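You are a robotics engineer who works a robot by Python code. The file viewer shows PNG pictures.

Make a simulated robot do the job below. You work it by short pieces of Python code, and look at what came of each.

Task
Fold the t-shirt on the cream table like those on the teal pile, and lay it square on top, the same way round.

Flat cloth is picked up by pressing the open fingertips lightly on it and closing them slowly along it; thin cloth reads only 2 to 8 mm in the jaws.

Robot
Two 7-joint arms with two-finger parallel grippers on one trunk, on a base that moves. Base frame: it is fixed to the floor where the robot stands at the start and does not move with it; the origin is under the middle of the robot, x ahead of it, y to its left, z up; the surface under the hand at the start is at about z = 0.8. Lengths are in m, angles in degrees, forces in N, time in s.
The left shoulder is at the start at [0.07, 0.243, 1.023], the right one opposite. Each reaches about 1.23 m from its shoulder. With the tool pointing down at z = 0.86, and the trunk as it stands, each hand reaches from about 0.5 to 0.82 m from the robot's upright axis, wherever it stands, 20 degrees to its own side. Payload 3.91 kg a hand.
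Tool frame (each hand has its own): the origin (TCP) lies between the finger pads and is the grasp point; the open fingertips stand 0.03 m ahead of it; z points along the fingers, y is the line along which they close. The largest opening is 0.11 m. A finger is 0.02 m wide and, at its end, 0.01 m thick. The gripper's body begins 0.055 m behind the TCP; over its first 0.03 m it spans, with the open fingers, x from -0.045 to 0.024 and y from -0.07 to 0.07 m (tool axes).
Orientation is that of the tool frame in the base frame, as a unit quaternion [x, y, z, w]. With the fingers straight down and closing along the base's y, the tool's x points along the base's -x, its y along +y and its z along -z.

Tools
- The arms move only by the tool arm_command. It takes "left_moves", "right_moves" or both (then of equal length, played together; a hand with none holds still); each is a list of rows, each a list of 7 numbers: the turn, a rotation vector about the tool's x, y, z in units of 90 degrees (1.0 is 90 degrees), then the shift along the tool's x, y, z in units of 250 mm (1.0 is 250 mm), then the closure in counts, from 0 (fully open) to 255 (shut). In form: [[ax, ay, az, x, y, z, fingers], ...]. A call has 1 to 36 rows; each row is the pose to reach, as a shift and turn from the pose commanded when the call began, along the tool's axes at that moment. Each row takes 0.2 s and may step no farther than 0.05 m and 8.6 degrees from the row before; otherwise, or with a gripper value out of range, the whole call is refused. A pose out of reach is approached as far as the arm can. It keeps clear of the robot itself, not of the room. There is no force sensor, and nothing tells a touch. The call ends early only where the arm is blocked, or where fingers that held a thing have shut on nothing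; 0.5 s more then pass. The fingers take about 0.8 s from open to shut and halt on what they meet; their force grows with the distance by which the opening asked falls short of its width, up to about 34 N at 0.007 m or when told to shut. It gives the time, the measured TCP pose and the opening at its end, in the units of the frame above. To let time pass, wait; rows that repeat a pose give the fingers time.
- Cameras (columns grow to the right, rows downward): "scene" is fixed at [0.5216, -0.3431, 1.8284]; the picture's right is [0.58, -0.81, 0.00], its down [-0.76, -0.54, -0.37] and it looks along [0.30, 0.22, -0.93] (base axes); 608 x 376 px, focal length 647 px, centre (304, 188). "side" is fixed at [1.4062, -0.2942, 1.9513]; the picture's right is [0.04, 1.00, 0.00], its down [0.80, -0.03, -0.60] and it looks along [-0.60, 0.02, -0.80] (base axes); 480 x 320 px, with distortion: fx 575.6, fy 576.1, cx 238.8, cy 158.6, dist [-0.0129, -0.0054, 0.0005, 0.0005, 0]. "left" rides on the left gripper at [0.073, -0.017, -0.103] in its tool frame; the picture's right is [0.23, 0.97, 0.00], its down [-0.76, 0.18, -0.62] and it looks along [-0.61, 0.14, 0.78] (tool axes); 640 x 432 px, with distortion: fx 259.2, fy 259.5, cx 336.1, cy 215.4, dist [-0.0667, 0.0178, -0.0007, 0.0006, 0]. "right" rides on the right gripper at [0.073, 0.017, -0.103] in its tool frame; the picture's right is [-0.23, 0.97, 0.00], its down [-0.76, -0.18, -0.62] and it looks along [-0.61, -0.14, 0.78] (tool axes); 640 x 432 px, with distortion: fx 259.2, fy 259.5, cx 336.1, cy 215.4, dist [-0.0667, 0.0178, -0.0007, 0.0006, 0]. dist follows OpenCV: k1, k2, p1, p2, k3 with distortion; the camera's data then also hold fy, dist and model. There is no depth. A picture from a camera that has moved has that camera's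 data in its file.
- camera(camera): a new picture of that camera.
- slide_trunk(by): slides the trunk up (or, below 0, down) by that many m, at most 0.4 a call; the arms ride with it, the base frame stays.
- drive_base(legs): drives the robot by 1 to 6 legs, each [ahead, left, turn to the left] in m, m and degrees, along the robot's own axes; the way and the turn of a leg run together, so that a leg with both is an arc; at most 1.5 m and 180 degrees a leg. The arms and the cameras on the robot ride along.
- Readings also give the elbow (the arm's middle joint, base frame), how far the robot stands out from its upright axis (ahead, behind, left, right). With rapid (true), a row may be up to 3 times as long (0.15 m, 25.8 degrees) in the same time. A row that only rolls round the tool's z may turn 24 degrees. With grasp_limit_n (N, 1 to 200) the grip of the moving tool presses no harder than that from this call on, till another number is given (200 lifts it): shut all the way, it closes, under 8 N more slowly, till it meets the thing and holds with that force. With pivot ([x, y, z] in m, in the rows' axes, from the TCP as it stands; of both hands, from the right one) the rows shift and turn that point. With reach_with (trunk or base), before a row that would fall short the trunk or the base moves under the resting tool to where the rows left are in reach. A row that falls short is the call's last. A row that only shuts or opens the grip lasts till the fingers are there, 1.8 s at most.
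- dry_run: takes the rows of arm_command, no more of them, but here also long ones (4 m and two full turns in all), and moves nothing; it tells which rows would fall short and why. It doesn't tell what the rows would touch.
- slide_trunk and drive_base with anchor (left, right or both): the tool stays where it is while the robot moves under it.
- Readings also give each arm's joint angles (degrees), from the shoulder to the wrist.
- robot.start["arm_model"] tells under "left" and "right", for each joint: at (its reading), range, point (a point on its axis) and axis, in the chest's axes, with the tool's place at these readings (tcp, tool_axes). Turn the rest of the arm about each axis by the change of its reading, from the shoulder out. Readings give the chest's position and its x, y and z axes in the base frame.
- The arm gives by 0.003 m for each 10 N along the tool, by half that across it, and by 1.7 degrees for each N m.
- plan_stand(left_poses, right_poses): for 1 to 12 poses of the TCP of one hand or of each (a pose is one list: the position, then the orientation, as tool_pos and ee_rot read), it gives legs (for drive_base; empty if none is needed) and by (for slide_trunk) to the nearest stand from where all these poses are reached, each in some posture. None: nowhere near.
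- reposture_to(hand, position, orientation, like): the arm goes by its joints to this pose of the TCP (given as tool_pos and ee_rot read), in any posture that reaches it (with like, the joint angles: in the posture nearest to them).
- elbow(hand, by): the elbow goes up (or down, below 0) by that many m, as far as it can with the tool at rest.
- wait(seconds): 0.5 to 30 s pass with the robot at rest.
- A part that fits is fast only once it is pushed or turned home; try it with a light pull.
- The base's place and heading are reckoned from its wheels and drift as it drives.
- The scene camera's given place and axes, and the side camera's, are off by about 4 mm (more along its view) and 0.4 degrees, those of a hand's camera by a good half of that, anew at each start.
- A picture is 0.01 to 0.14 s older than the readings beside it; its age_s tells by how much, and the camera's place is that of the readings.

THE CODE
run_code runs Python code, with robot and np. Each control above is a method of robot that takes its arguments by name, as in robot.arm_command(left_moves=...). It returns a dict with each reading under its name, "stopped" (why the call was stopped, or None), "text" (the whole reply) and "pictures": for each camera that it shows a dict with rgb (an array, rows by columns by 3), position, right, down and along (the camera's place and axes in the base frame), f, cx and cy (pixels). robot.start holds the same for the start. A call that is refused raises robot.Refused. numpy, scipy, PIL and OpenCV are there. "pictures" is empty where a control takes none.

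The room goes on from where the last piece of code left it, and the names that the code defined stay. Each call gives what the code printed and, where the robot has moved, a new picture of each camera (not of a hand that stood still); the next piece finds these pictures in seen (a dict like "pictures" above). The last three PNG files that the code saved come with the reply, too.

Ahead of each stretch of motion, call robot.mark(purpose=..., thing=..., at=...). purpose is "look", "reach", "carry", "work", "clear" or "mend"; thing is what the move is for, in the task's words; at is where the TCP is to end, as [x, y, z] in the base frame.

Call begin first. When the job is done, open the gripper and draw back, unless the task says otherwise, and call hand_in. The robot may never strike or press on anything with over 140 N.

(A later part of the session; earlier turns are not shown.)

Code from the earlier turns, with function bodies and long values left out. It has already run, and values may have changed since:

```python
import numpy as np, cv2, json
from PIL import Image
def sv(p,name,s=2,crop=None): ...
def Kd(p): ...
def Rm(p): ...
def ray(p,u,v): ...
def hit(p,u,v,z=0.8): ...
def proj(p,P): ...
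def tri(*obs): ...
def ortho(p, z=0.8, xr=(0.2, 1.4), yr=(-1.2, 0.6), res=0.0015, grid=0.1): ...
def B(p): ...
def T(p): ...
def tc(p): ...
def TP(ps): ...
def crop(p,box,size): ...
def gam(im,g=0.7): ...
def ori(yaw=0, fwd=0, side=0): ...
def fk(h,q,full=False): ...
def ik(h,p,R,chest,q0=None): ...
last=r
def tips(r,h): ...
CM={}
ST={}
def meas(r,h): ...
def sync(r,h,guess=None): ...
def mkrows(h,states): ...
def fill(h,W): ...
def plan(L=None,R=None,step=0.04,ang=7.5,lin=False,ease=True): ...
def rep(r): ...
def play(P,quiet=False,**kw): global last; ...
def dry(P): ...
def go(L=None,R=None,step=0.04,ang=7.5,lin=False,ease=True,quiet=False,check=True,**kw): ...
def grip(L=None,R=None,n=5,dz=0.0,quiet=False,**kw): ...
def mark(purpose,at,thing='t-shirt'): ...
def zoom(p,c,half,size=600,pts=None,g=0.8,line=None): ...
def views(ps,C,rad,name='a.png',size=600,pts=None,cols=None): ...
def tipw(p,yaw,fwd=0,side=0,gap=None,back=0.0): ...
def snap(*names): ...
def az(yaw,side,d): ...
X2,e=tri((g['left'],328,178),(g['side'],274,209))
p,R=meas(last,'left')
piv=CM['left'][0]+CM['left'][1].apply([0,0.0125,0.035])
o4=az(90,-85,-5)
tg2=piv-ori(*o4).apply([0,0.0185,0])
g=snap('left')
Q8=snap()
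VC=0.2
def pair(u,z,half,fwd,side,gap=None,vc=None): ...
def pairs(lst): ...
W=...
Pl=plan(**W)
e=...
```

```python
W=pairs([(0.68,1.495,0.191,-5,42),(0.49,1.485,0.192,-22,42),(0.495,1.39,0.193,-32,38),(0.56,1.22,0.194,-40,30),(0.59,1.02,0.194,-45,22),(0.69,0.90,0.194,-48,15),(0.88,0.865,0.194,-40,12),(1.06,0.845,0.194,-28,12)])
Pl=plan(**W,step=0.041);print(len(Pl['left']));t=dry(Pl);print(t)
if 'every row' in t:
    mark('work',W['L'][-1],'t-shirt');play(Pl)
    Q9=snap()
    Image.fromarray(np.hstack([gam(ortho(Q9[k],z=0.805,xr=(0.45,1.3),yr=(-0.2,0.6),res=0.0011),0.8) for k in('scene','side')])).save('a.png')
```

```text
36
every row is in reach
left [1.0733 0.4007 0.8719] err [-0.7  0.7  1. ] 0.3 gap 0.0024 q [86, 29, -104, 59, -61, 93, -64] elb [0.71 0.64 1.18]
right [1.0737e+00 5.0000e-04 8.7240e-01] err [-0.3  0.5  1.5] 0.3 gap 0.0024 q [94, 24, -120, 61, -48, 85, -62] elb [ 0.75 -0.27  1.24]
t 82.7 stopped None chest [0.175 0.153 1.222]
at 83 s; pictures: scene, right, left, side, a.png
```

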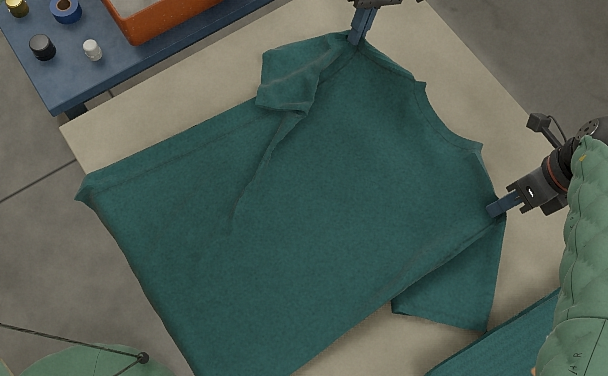

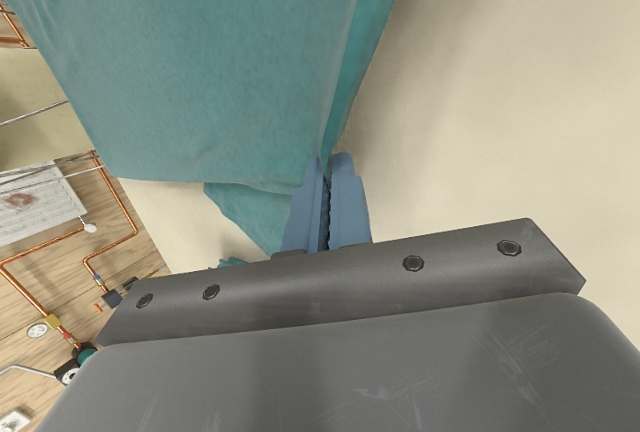

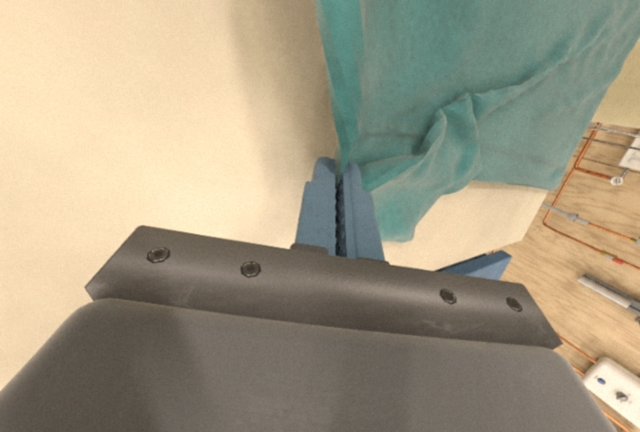

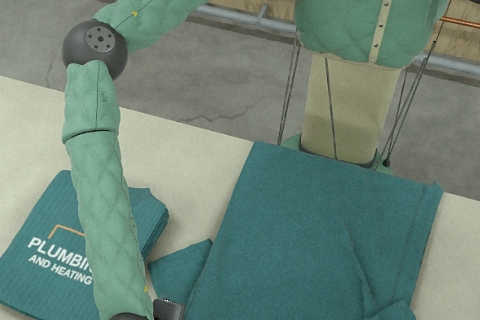

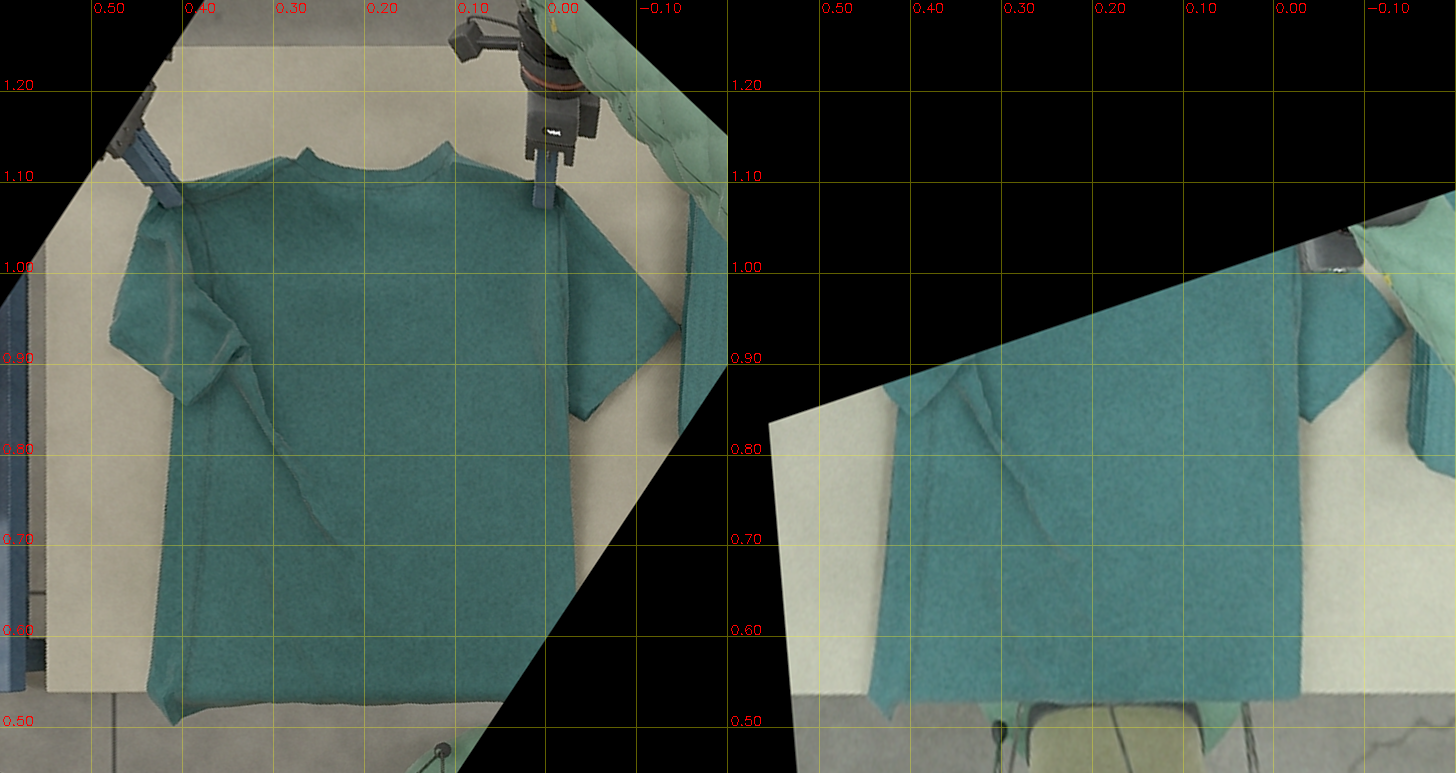

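```python
W=pairs([(1.145,0.818,0.194,-22,10,None,0.207)])
mark('work',W['L'][-1],'t-shirt');go(**W,step=0.025)
def look(name='a.png',z=0.805,xr=(0.45,1.3),yr=(-0.2,0.6),res=0.0011,cams=('scene','side'),grid=0.1):
    global Q
    Q=snap()
    Image.fromarray(np.hstack([gam(ortho(Q[k],z=z,xr=xr,yr=yr,res=res,grid=grid),0.75 if k=='scene' else 0.9) for k in cams])).save(name)
    return Q
Q10=look()
```

```text
left [1.156  0.4069 0.8475] err [-0.2  0.8  2.1] 0.4 gap 0.0024 q [84, 19, -104, 39, -65, 93, -74] elb [0.74 0.55 1.16]
right [1.1566 0.0084 0.8473] err [0.4 0.4 1.9] 0.2 gap 0.0024 q [89, 15, -119, 41, -50, 86, -70] elb [ 0.77 -0.19  1.19]
t 84.6 stopped None chest [0.176 0.153 1.222]
at 85 s; pictures: scene, right, left, side, a.png
```

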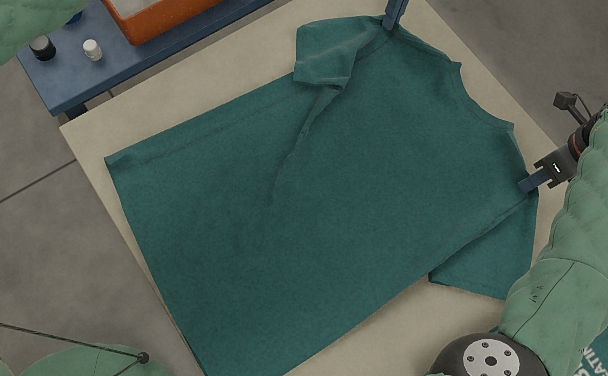

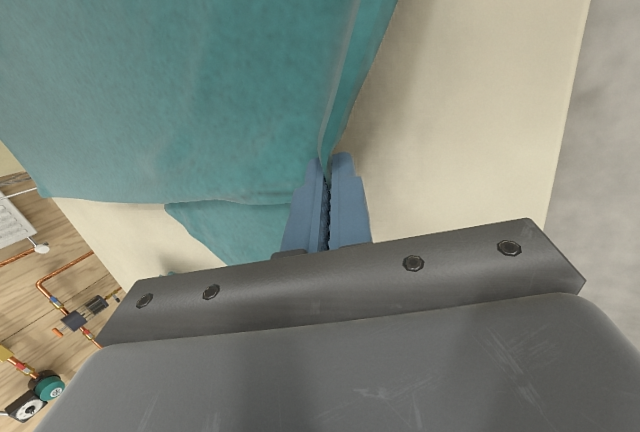

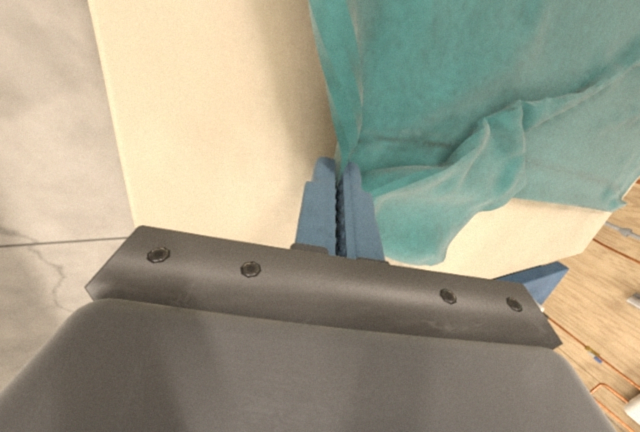

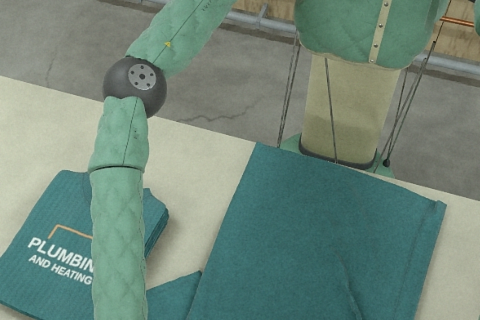

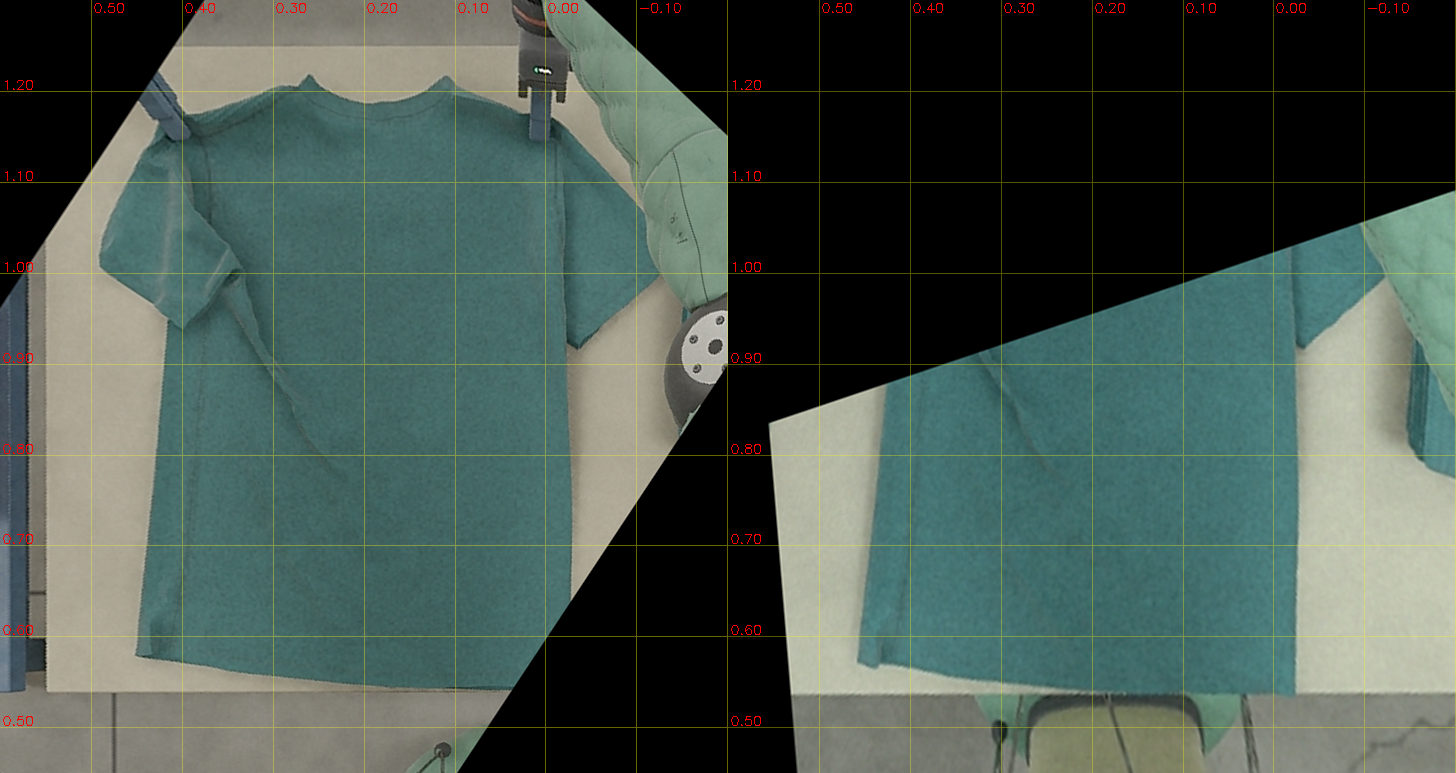

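```python
mark('clear',ST['left'],'t-shirt')
grip(L=0.022,R=0.022,n=1,quiet=True)
mark('reach',tipw([1.0,0.455,0.803],142),'t-shirt sleeves')
go(L=[tipw([1.165,0.41,0.855],95,-18,-10,0.026),tipw([1.10,0.44,0.885],118,-8,-5,0.04),tipw([1.0,0.455,0.865],142,0,0,0.04)],
   R=[tipw([1.165,0.005,0.855],-95,-18,10,0.026),tipw([1.09,-0.035,0.885],-116,-8,5,0.04),tipw([0.985,-0.075,0.865],-136,0,0,0.04)])
Q11=look()
Image.fromarray(np.hstack([ortho(Q11['left'],z=0.806,xr=(0.87,1.2),yr=(0.28,0.6),res=0.00045,grid=0.05),ortho(Q11['right'],z=0.806,xr=(0.87,1.2),yr=(-0.22,0.1),res=0.00045,grid=0.05)])).save('b.png')
```

```text
left [0.9983 0.4556 0.8977] err [-1.7  0.6  2.7] 0.4 gap 0.0405 q [99, 44, -117, 92, -84, 68, 6] elb [0.63 0.76 1.27]
right [ 0.9837 -0.0744  0.898 ] err [-1.3  0.6  3. ] 0.1 gap 0.0405 q [105, 40, -125, 97, -81, 64, 8] elb [ 0.66 -0.41  1.31]
t 89.2 stopped None chest [0.173 0.153 1.222]
at 89 s; pictures: scene, right, left, side, a.png, b.png
```

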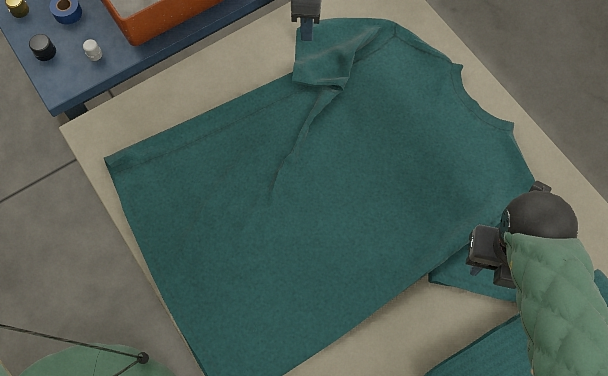

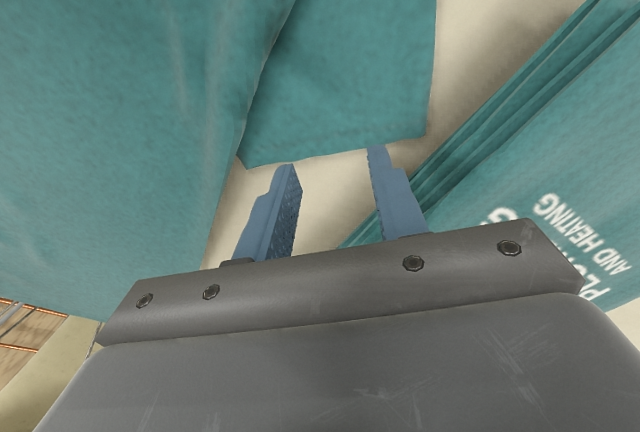

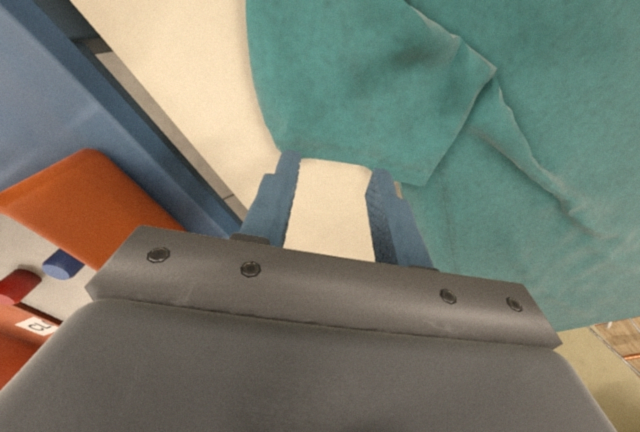

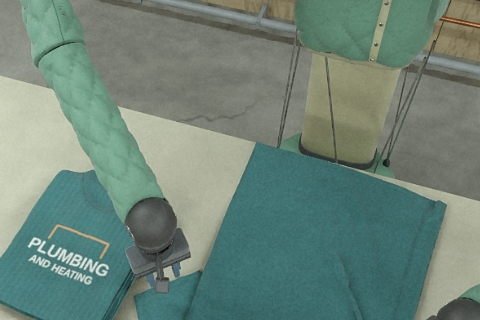

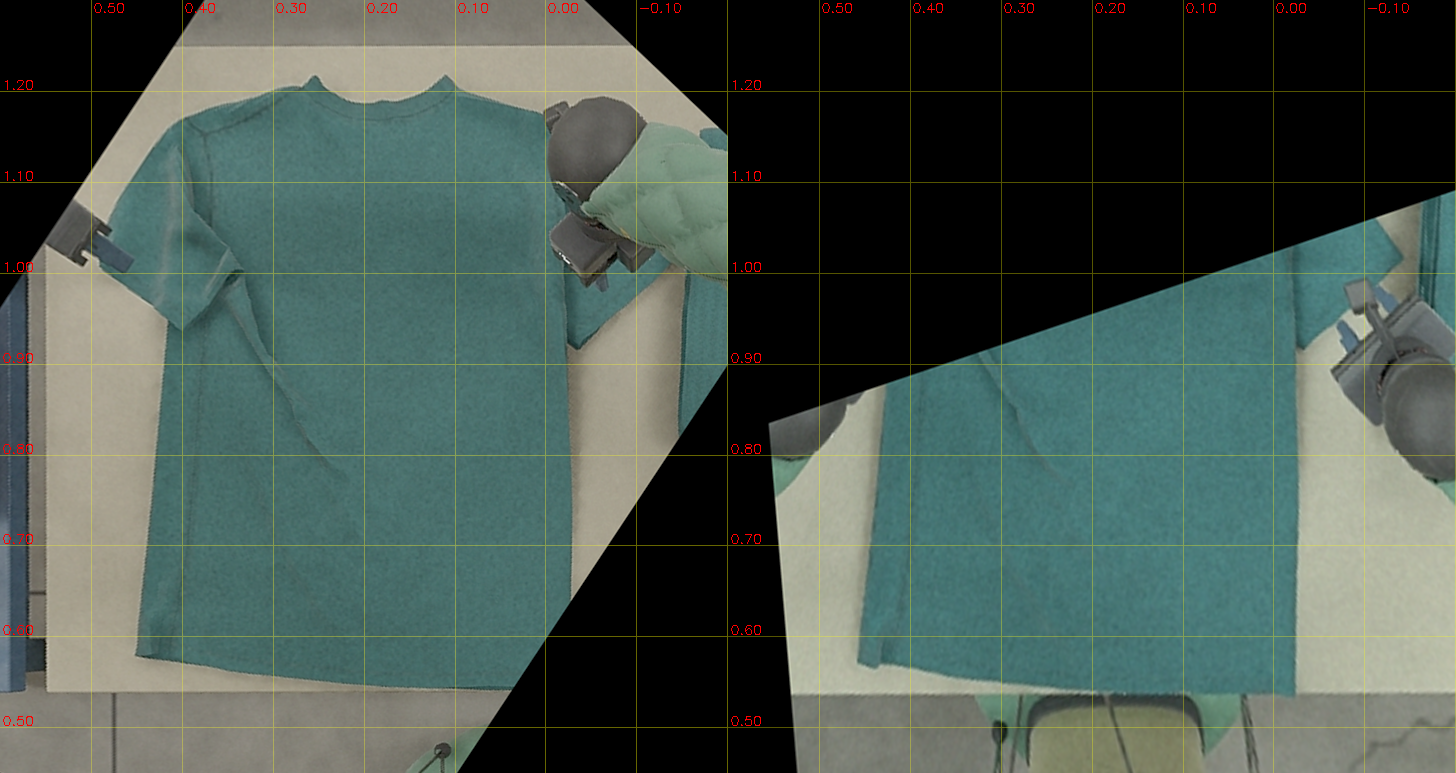

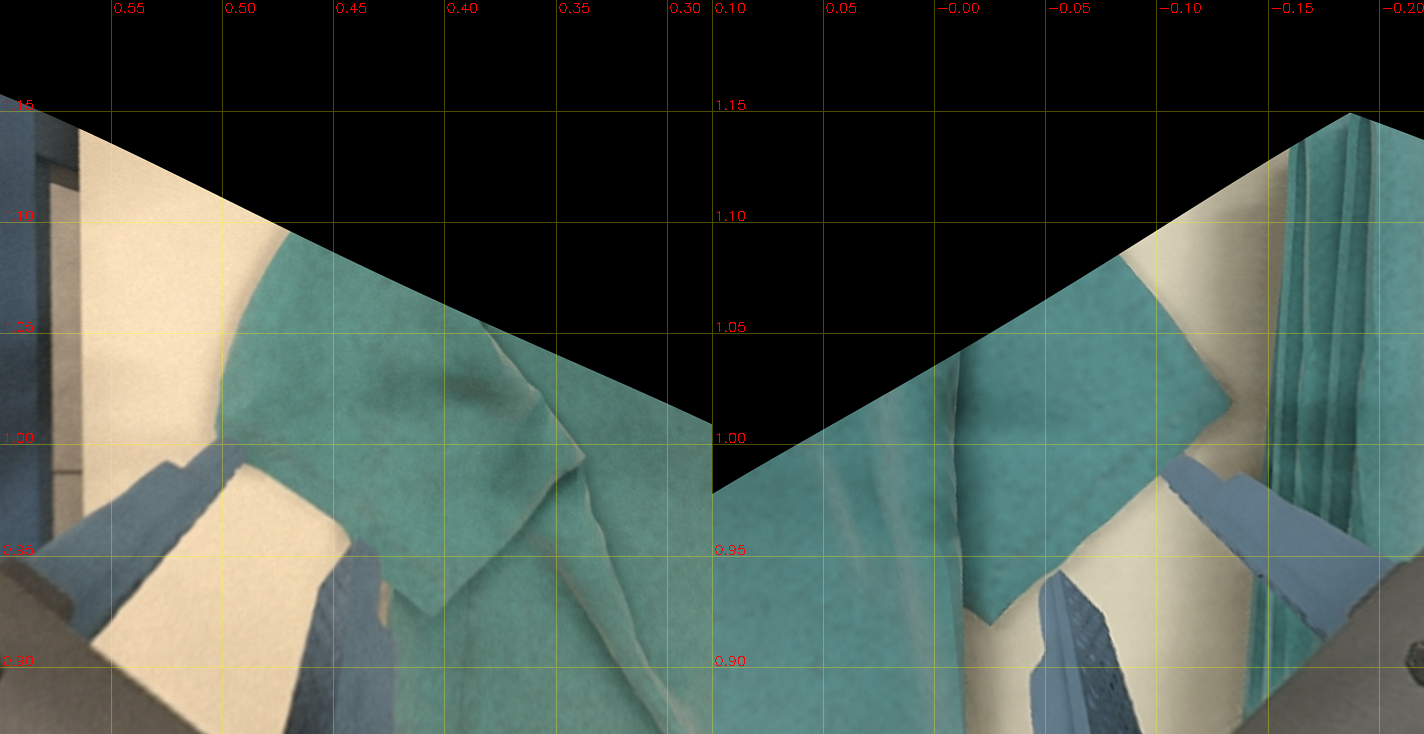

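```python
OFF={'scene':np.array([0,0.009,0]),'side':np.array([0.003,0.005,0])}
def snap(*names):
    out={}
    for n in (names or ('scene','side','left','right')):
        p=tc(robot.camera(camera=n)['pictures'][n]);p['position']=p['position']+OFF.get(n,0);out[n]=p
    return out
go(L=[tipw([0.998,0.462,0.7985],142,0,0,0.04)],R=[tipw([0.991,-0.076,0.7985],-136,0,0,0.04)],step=0.02)
```

```text
left [0.997  0.4624 0.8338] err [-1.   0.4  5.3] 0.4 gap 0.0407 q [95, 43, -118, 90, -86, 64, 6] elb [0.63 0.75 1.24]
right [ 0.9888 -0.0756  0.8333] err [-2.2  0.4  4.8] 0.1 gap 0.0405 q [100, 38, -126, 93, -83, 60, 8] elb [ 0.68 -0.39  1.28]
t 90.6 stopped None chest [0.172 0.153 1.223]
at 91 s; pictures: scene, right, left, side
```

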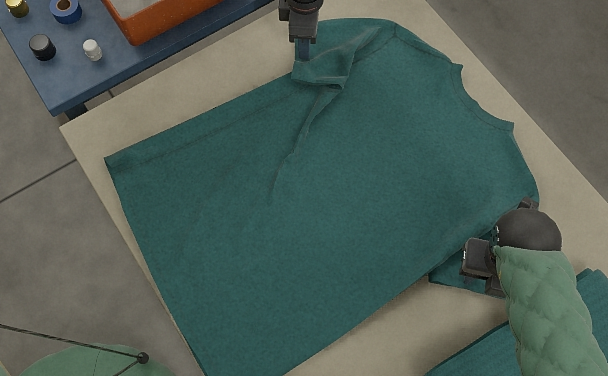

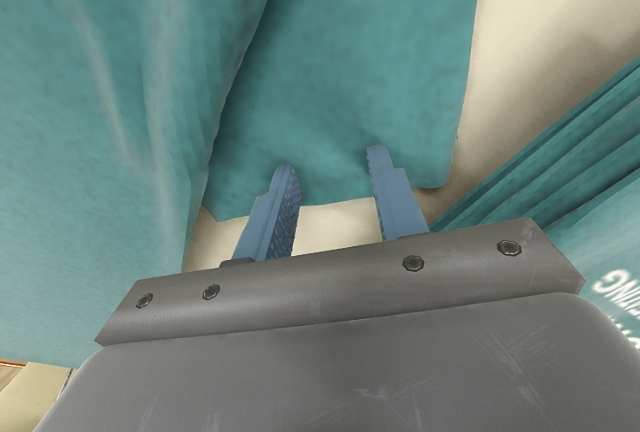

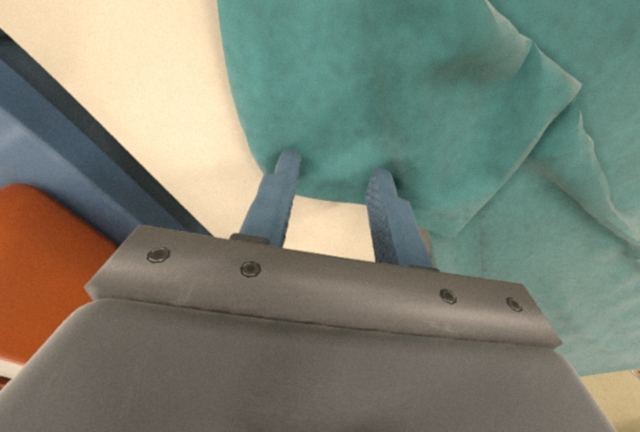

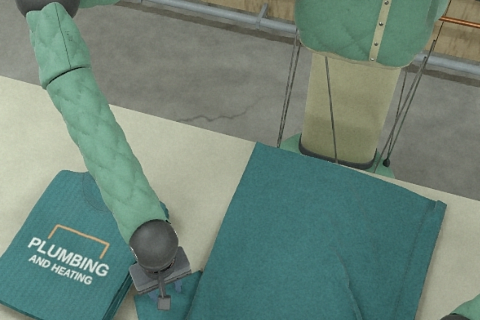

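```python
def pinch(hs=('left','right'),n=5,dz=0.001):
    P={}
    for h in hs:
        s=np.tile(ST[h],(n+1,1));s[:n,6]=np.linspace(ST[h][6],0.013,n+1)[1:];s[n,6]=0
        s[:,2]+=np.linspace(0,dz,n+2)[1:];s[:,3]+=np.linspace(0,1.2,n+2)[1:]*(-1 if h=='left' else 1);P[h]=s
    return play(P)
pinch()
g=snap('left','right')
Image.fromarray(np.hstack([zoom(g['left'],(335,170),90,700),zoom(g['right'],(335,170),90,700)])).save('a.png')
```

```text
left [0.9974 0.4629 0.8338] err [-0.6  0.9  4.3] 0.3 gap 0.004 q [95, 43, -118, 90, -87, 64, 5] elb [0.63 0.75 1.24]
right [ 0.9897 -0.0747  0.8333] err [-1.3  1.3  3.8] 0.2 gap 0.004 q [100, 38, -126, 93, -84, 60, 7] elb [ 0.68 -0.39  1.28]
t 92.0 stopped None chest [0.172 0.153 1.223]
at 92 s; pictures: scene, right, left, side, a.png
```

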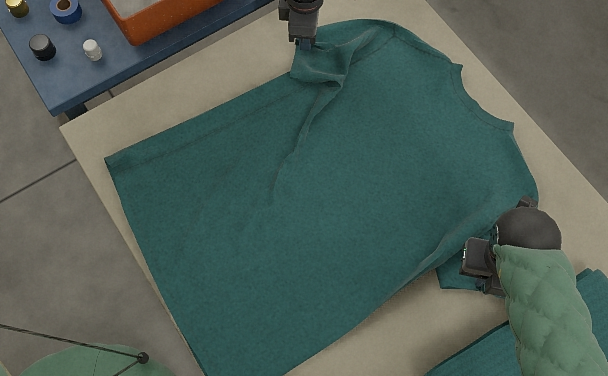

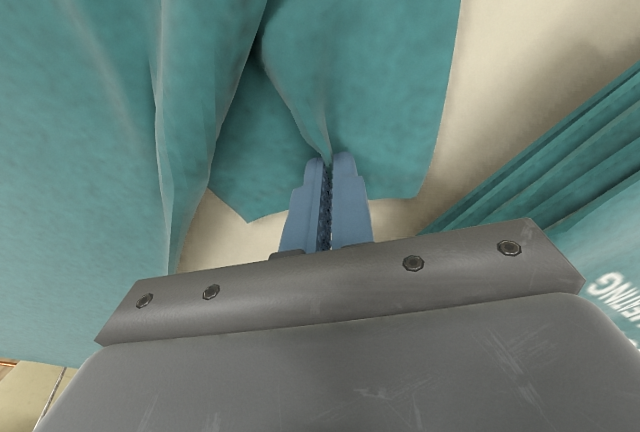

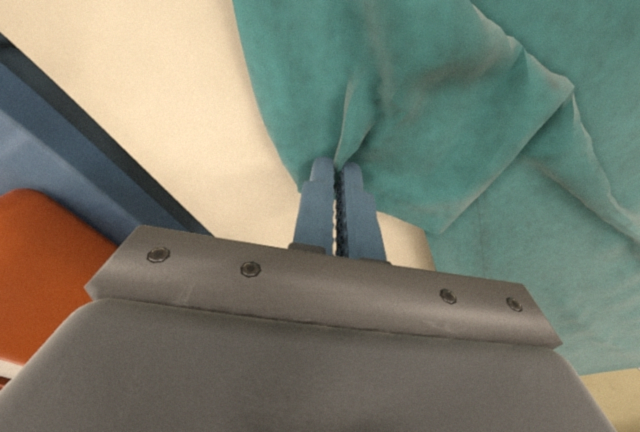

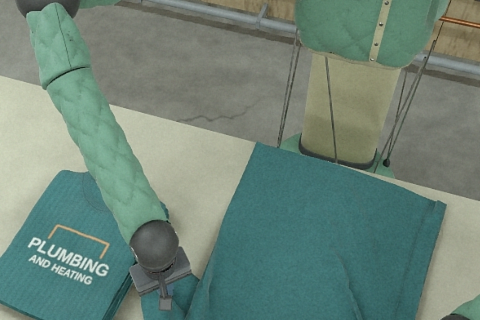

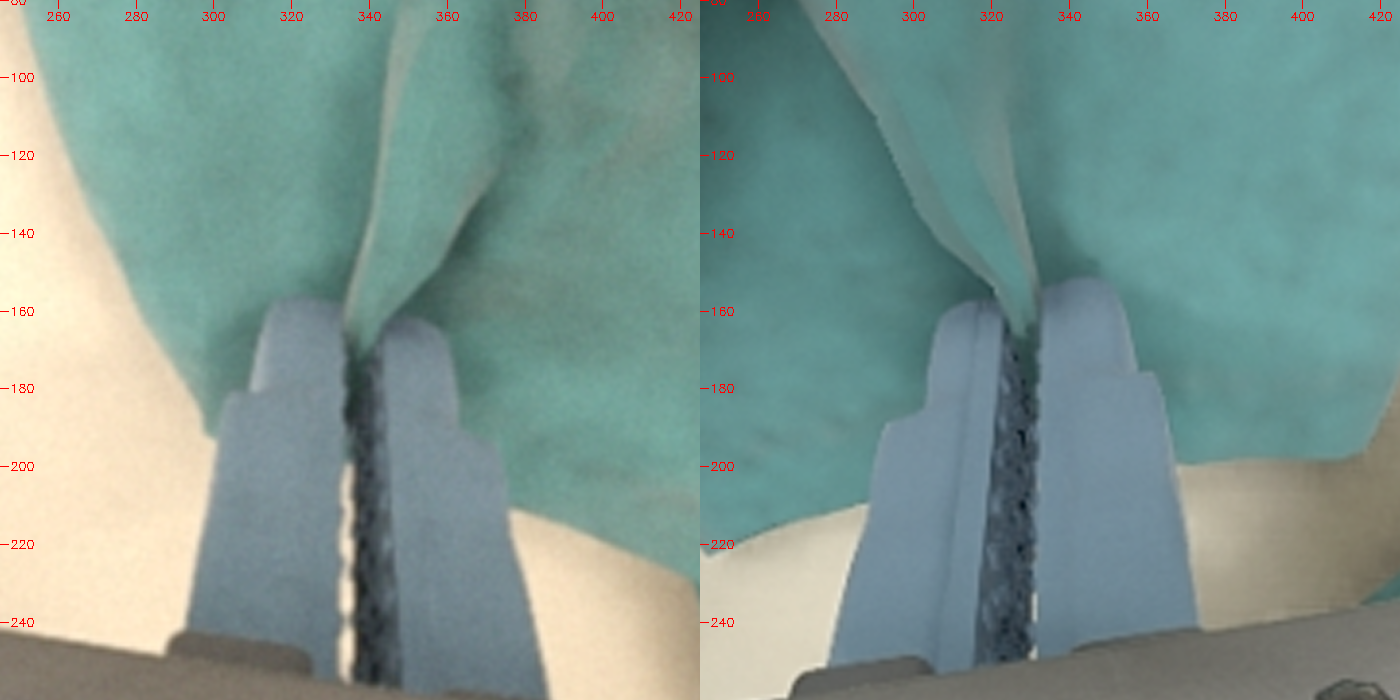

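```python
mark('work',tipw([1.03,0.525,0.88],115),'t-shirt sleeves')
go(L=[tipw([1.005,0.475,0.845],135),tipw([1.03,0.525,0.88],115)],R=[tipw([0.998,-0.085,0.845],-130),tipw([1.03,-0.12,0.88],-115)],step=0.025,ang=6)
Q12=look()
```

```text
left [1.0294 0.5254 0.9113] err [-0.6  0.4  1.3] 0.1 gap 0.004 q [99, 47, -116, 86, -83, 70, -29] elb [0.61 0.77 1.27]
right [ 1.0292 -0.1194  0.9123] err [-0.8  0.6  2.3] 0.3 gap 0.0037 q [104, 41, -123, 90, -80, 66, -20] elb [ 0.66 -0.41  1.3 ]
t 94.9 stopped None chest [0.173 0.153 1.223]
at 95 s; pictures: scene, right, left, side, a.png
```

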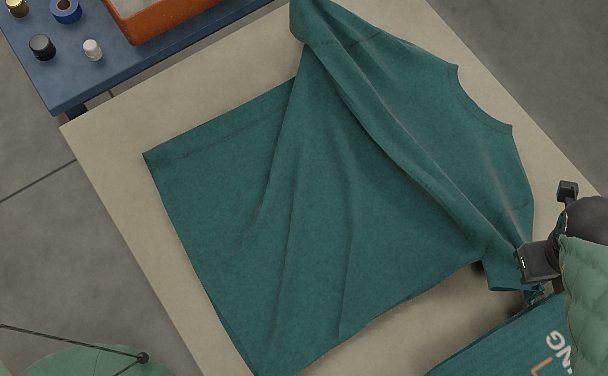

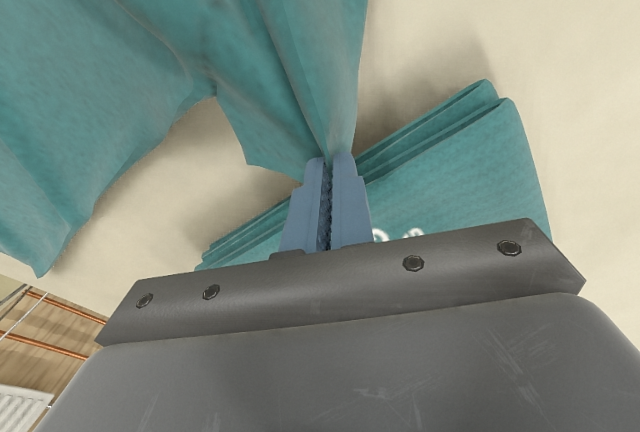

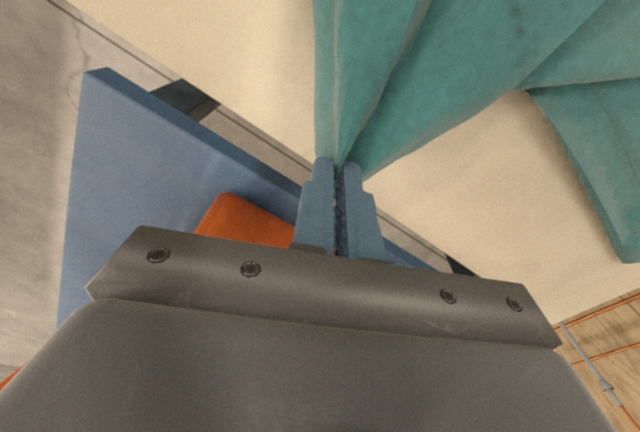

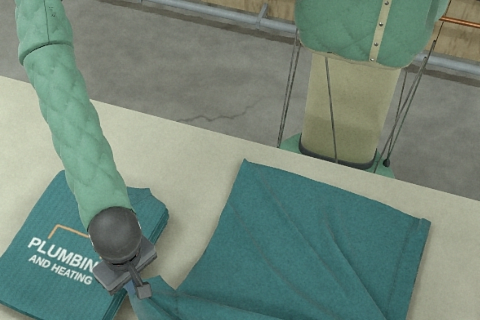

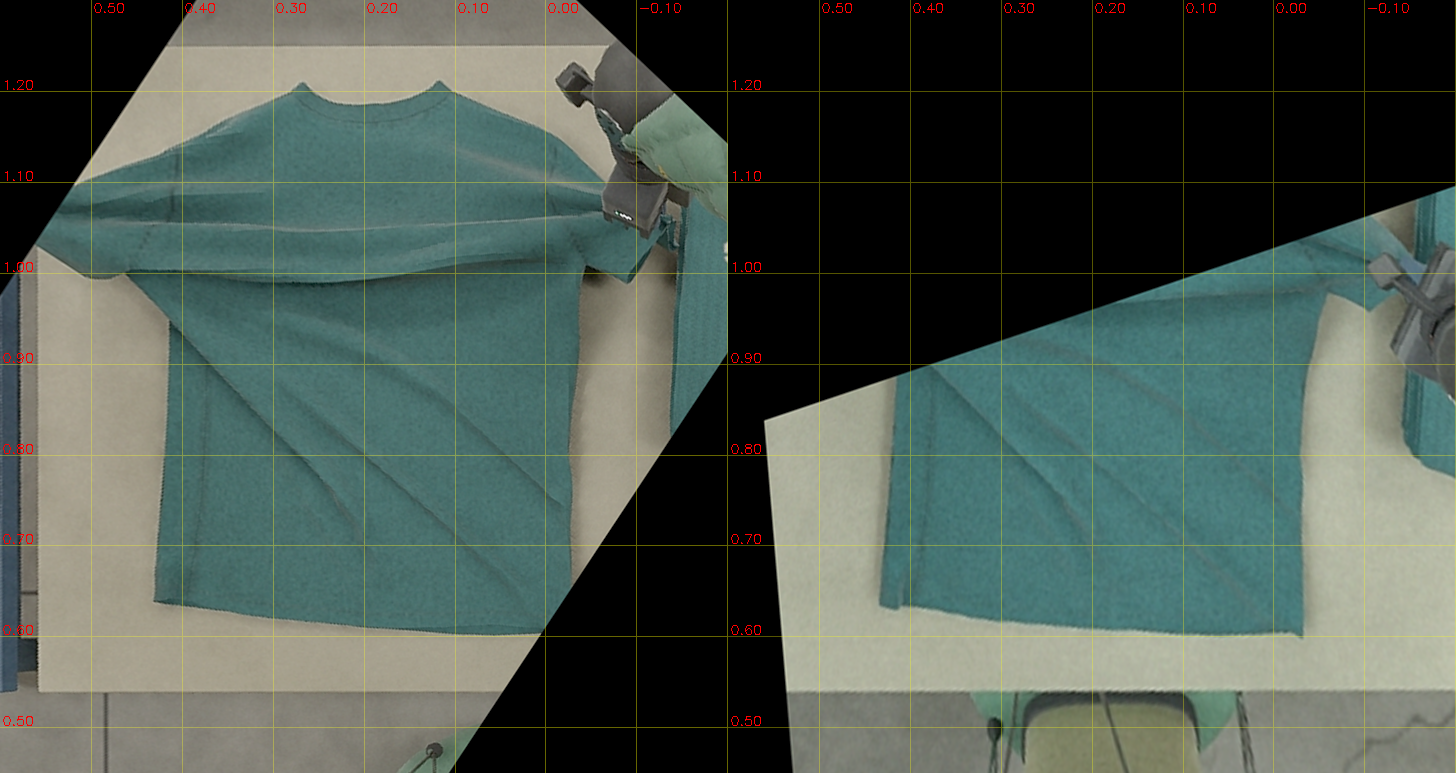

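```python
go(L=[tipw([1.035,0.537,0.812],112)],R=[tipw([1.035,-0.118,0.812],-112)],step=0.025,quiet=True)
mark('clear',ST['left'],'t-shirt sleeves')
grip(L=0.035,R=0.035,n=1,quiet=True)
mark('reach',tipw([0.66,0.41,0.803],90),'t-shirt hem corners')
go(L=[tipw([1.025,0.53,0.87],112),tipw([0.85,0.47,0.90],100,0,0,0.04),tipw([0.65,0.43,0.875],90)],
   R=[tipw([1.025,-0.11,0.87],-112),tipw([0.83,-0.06,0.90],-100,0,0,0.04),tipw([0.62,-0.03,0.875],-90)])
Q13=look()
Image.fromarray(np.hstack([ortho(Q13['left'],z=0.806,xr=(0.52,0.8),yr=(0.28,0.56),res=0.0004,grid=0.05),ortho(Q13['right'],z=0.806,xr=(0.52,0.8),yr=(-0.16,0.12),res=0.0004,grid=0.05)])).save('b.png')
```

```text
left [0.6487 0.4311 0.9062] err [-1.3  1.1  1.2] 0.4 gap 0.0409 q [102, 64, -122, 139, -104, 72, -16] elb [0.48 0.88 1.26]
right [ 0.6186 -0.029   0.907 ] err [-1.4  1.   2. ] 0.1 gap 0.0407 q [105, 52, -126, 143, -105, 68, 2] elb [ 0.59 -0.49  1.29]
t 101.5 stopped None chest [0.169 0.153 1.223]
at 101 s; pictures: scene, right, left, side, a.png, b.png
```

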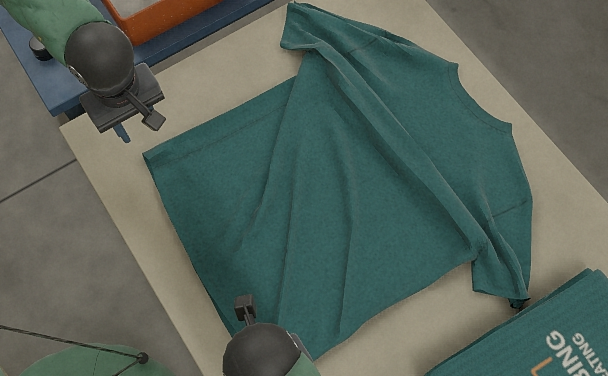

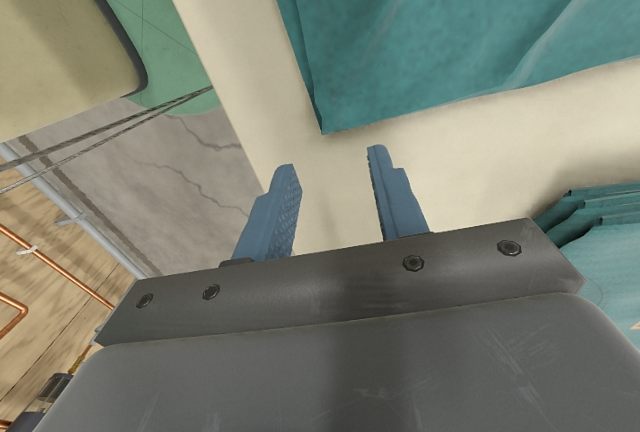

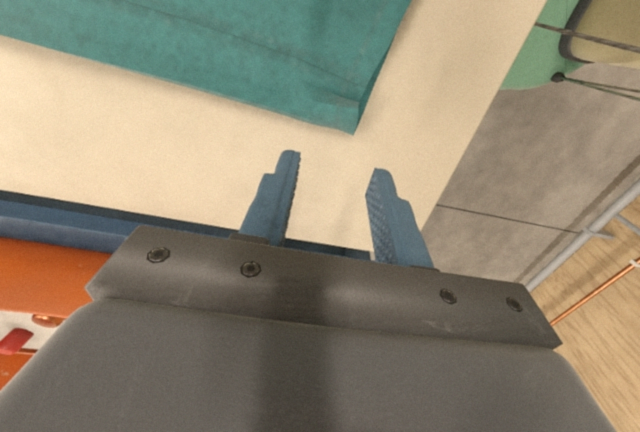

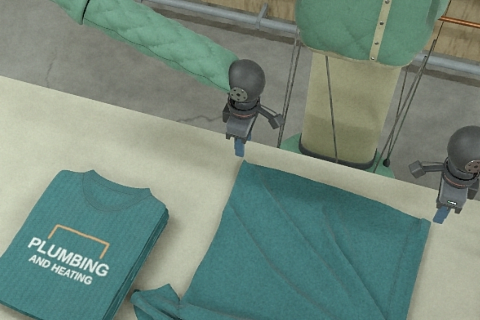

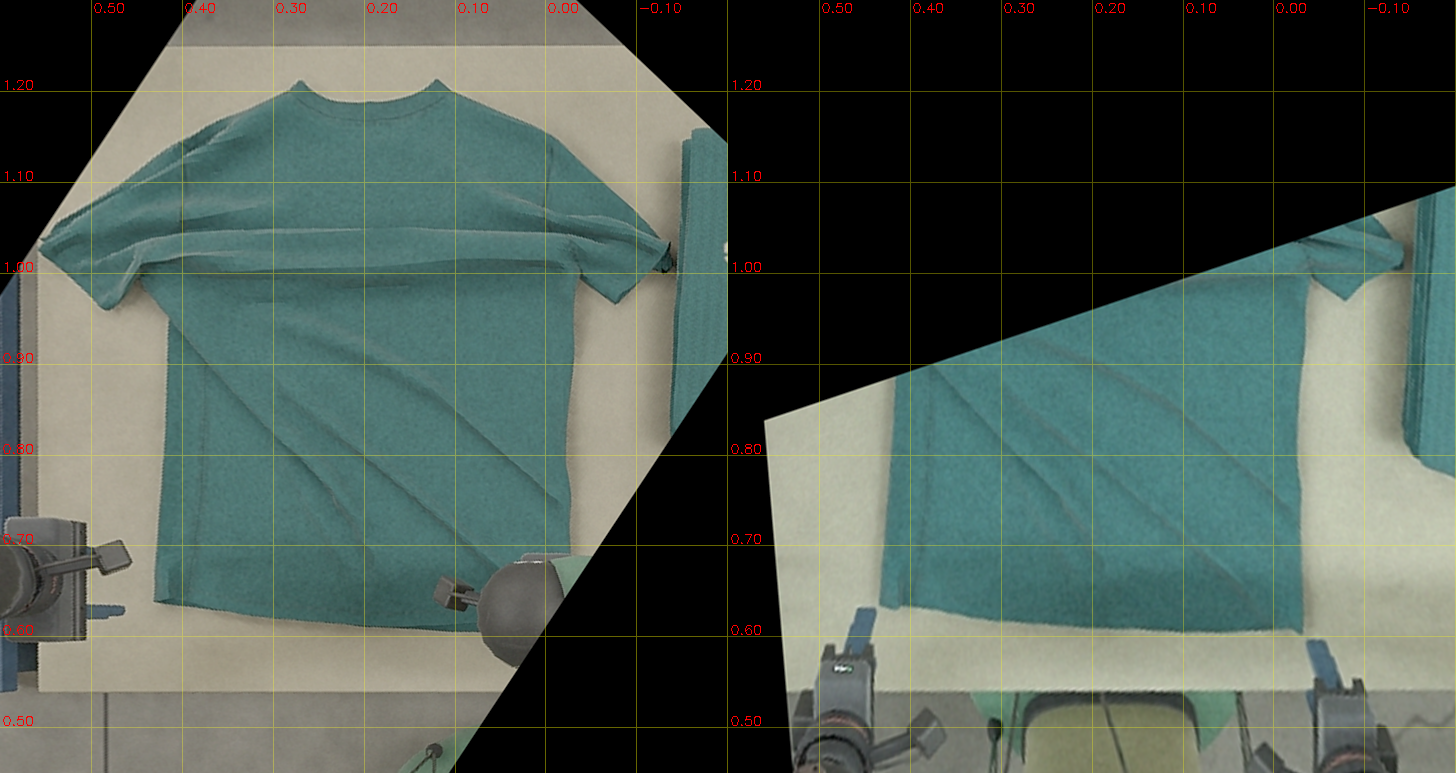

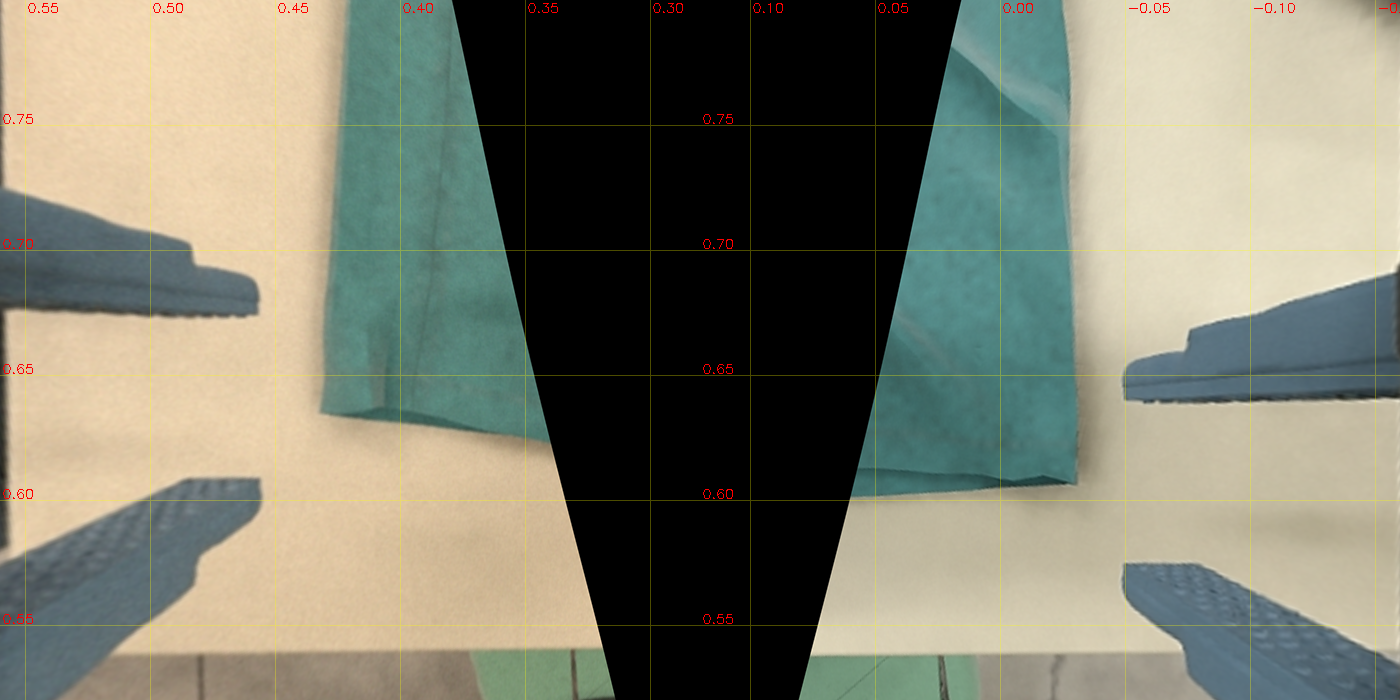

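```python
def pinch(hs=('left','right'),n=5,dz=0.001,shift={}):
    P={}
    for h in hs:
        g0=ST[h][6];s=np.tile(ST[h],(n+1,1));s[:n,6]=np.linspace(g0,0.013,n+1)[1:];s[n,6]=0
        fr=(g0-np.maximum(s[:,6],0.004))/(g0-0.004)
        s[:,2]+=fr*dz
        if h in shift: s[:,:2]+=np.outer(fr,shift[h])
        else: s[:,3]+=fr*1.2
        P[h]=s
    return play(P)
go(L=[tipw([0.657,0.408,0.84],8,0,0,0.036),tipw([0.658,0.405,0.8005],0,0,0,0.036)],
   R=[tipw([0.634,-0.008,0.84],-8,0,0,0.036),tipw([0.635,-0.006,0.800],0,0,0,0.036)],step=0.02,ang=8.3)
pinch(shift={'left':[0,-0.016],'right':[0,0.016]})
g=snap('left','right')
Image.fromarray(np.hstack([zoom(g['left'],(335,150),90,700),zoom(g['right'],(335,150),90,700)])).save('a.png')
```

```text
left [0.6578 0.4059 0.8326] err [-0.2  0.9  2.1] 0.3 gap 0.035 q [96, 58, -124, 135, -110, 67, -101] elb [0.53 0.85 1.23]
right [ 0.6336 -0.0051  0.8332] err [-1.4  0.9  3.2] 0.4 gap 0.035 q [97, 47, -127, 138, -112, 66, -85] elb [ 0.63 -0.46  1.25]
t 104.9 stopped None chest [0.169 0.153 1.22 ]
left [0.6571 0.3899 0.8334] err [-0.9  0.9  1.9] 0.3 gap 0.0042 q [95, 56, -124, 135, -110, 68, -99] elb [0.54 0.83 1.23]
right [0.6344 0.0105 0.8334] err [-0.6  0.5  2.4] 0.3 gap 0.0029 q [96, 45, -126, 137, -112, 66, -83] elb [ 0.65 -0.44  1.24]
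t 106.5 stopped None chest [0.17  0.153 1.22 ]
at 107 s; pictures: scene, right, left, side, a.png
```

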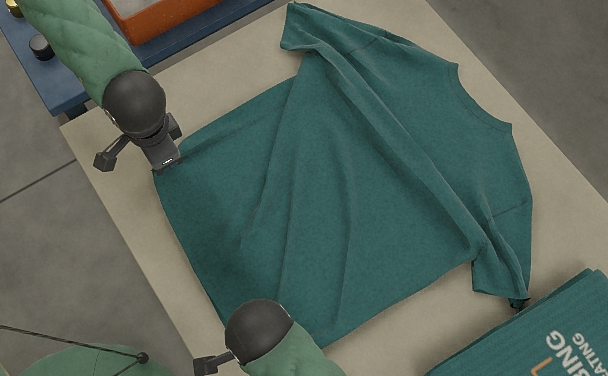

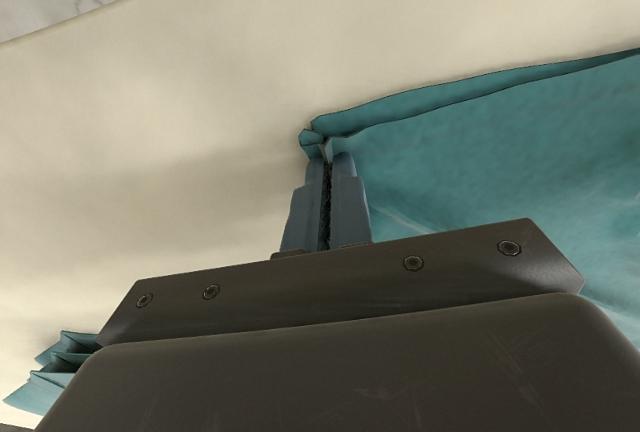

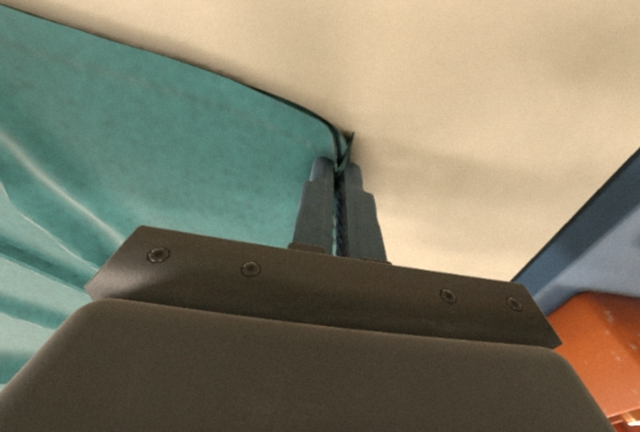

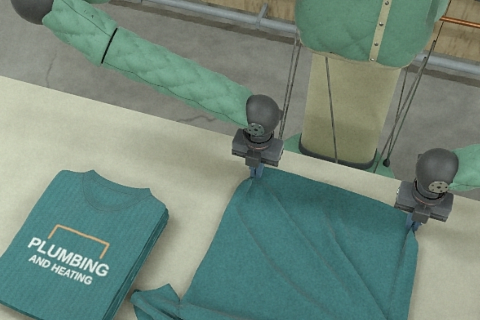

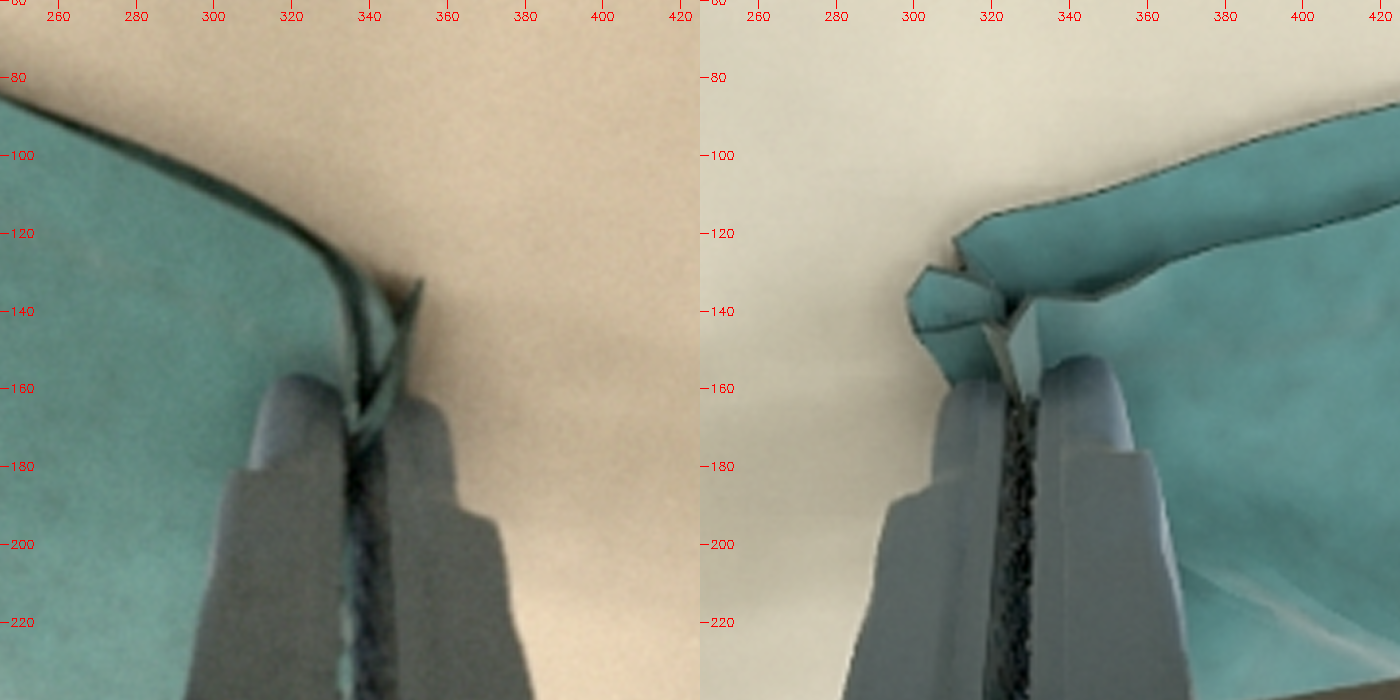

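```python
def hem(u,z,half,fwd=0,vc=0.203,du=0.0): return tipw([u+du,vc+half,z],0,fwd,0),tipw([u-du,vc-half,z],0,fwd,0)
def two(lst): return dict(L=[x[0] for x in lst],R=[x[1] for x in lst])
W=two([hem(0.64,0.88,0.19,0,0.201,0.006),hem(0.68,1.02,0.191,0),hem(0.77,1.14,0.192,5)])
mark('work',W['L'][-1],'t-shirt hem');go(**W,step=0.035)
Q14=look()
```

```text
left [0.7664 0.3964 1.1719] err [-1.   1.4  2. ] 0.3 gap 0.0042 q [120, 57, -106, 127, -77, 86, -114] elb [0.5  0.84 1.38]
right [0.7655 0.0124 1.1715] err [-1.9  1.4  1.6] 0.3 gap 0.0026 q [121, 48, -108, 127, -75, 82, -104] elb [ 0.58 -0.46  1.42]
t 109.5 stopped None chest [0.17  0.153 1.222]
at 110 s; pictures: scene, right, left, side, a.png
```

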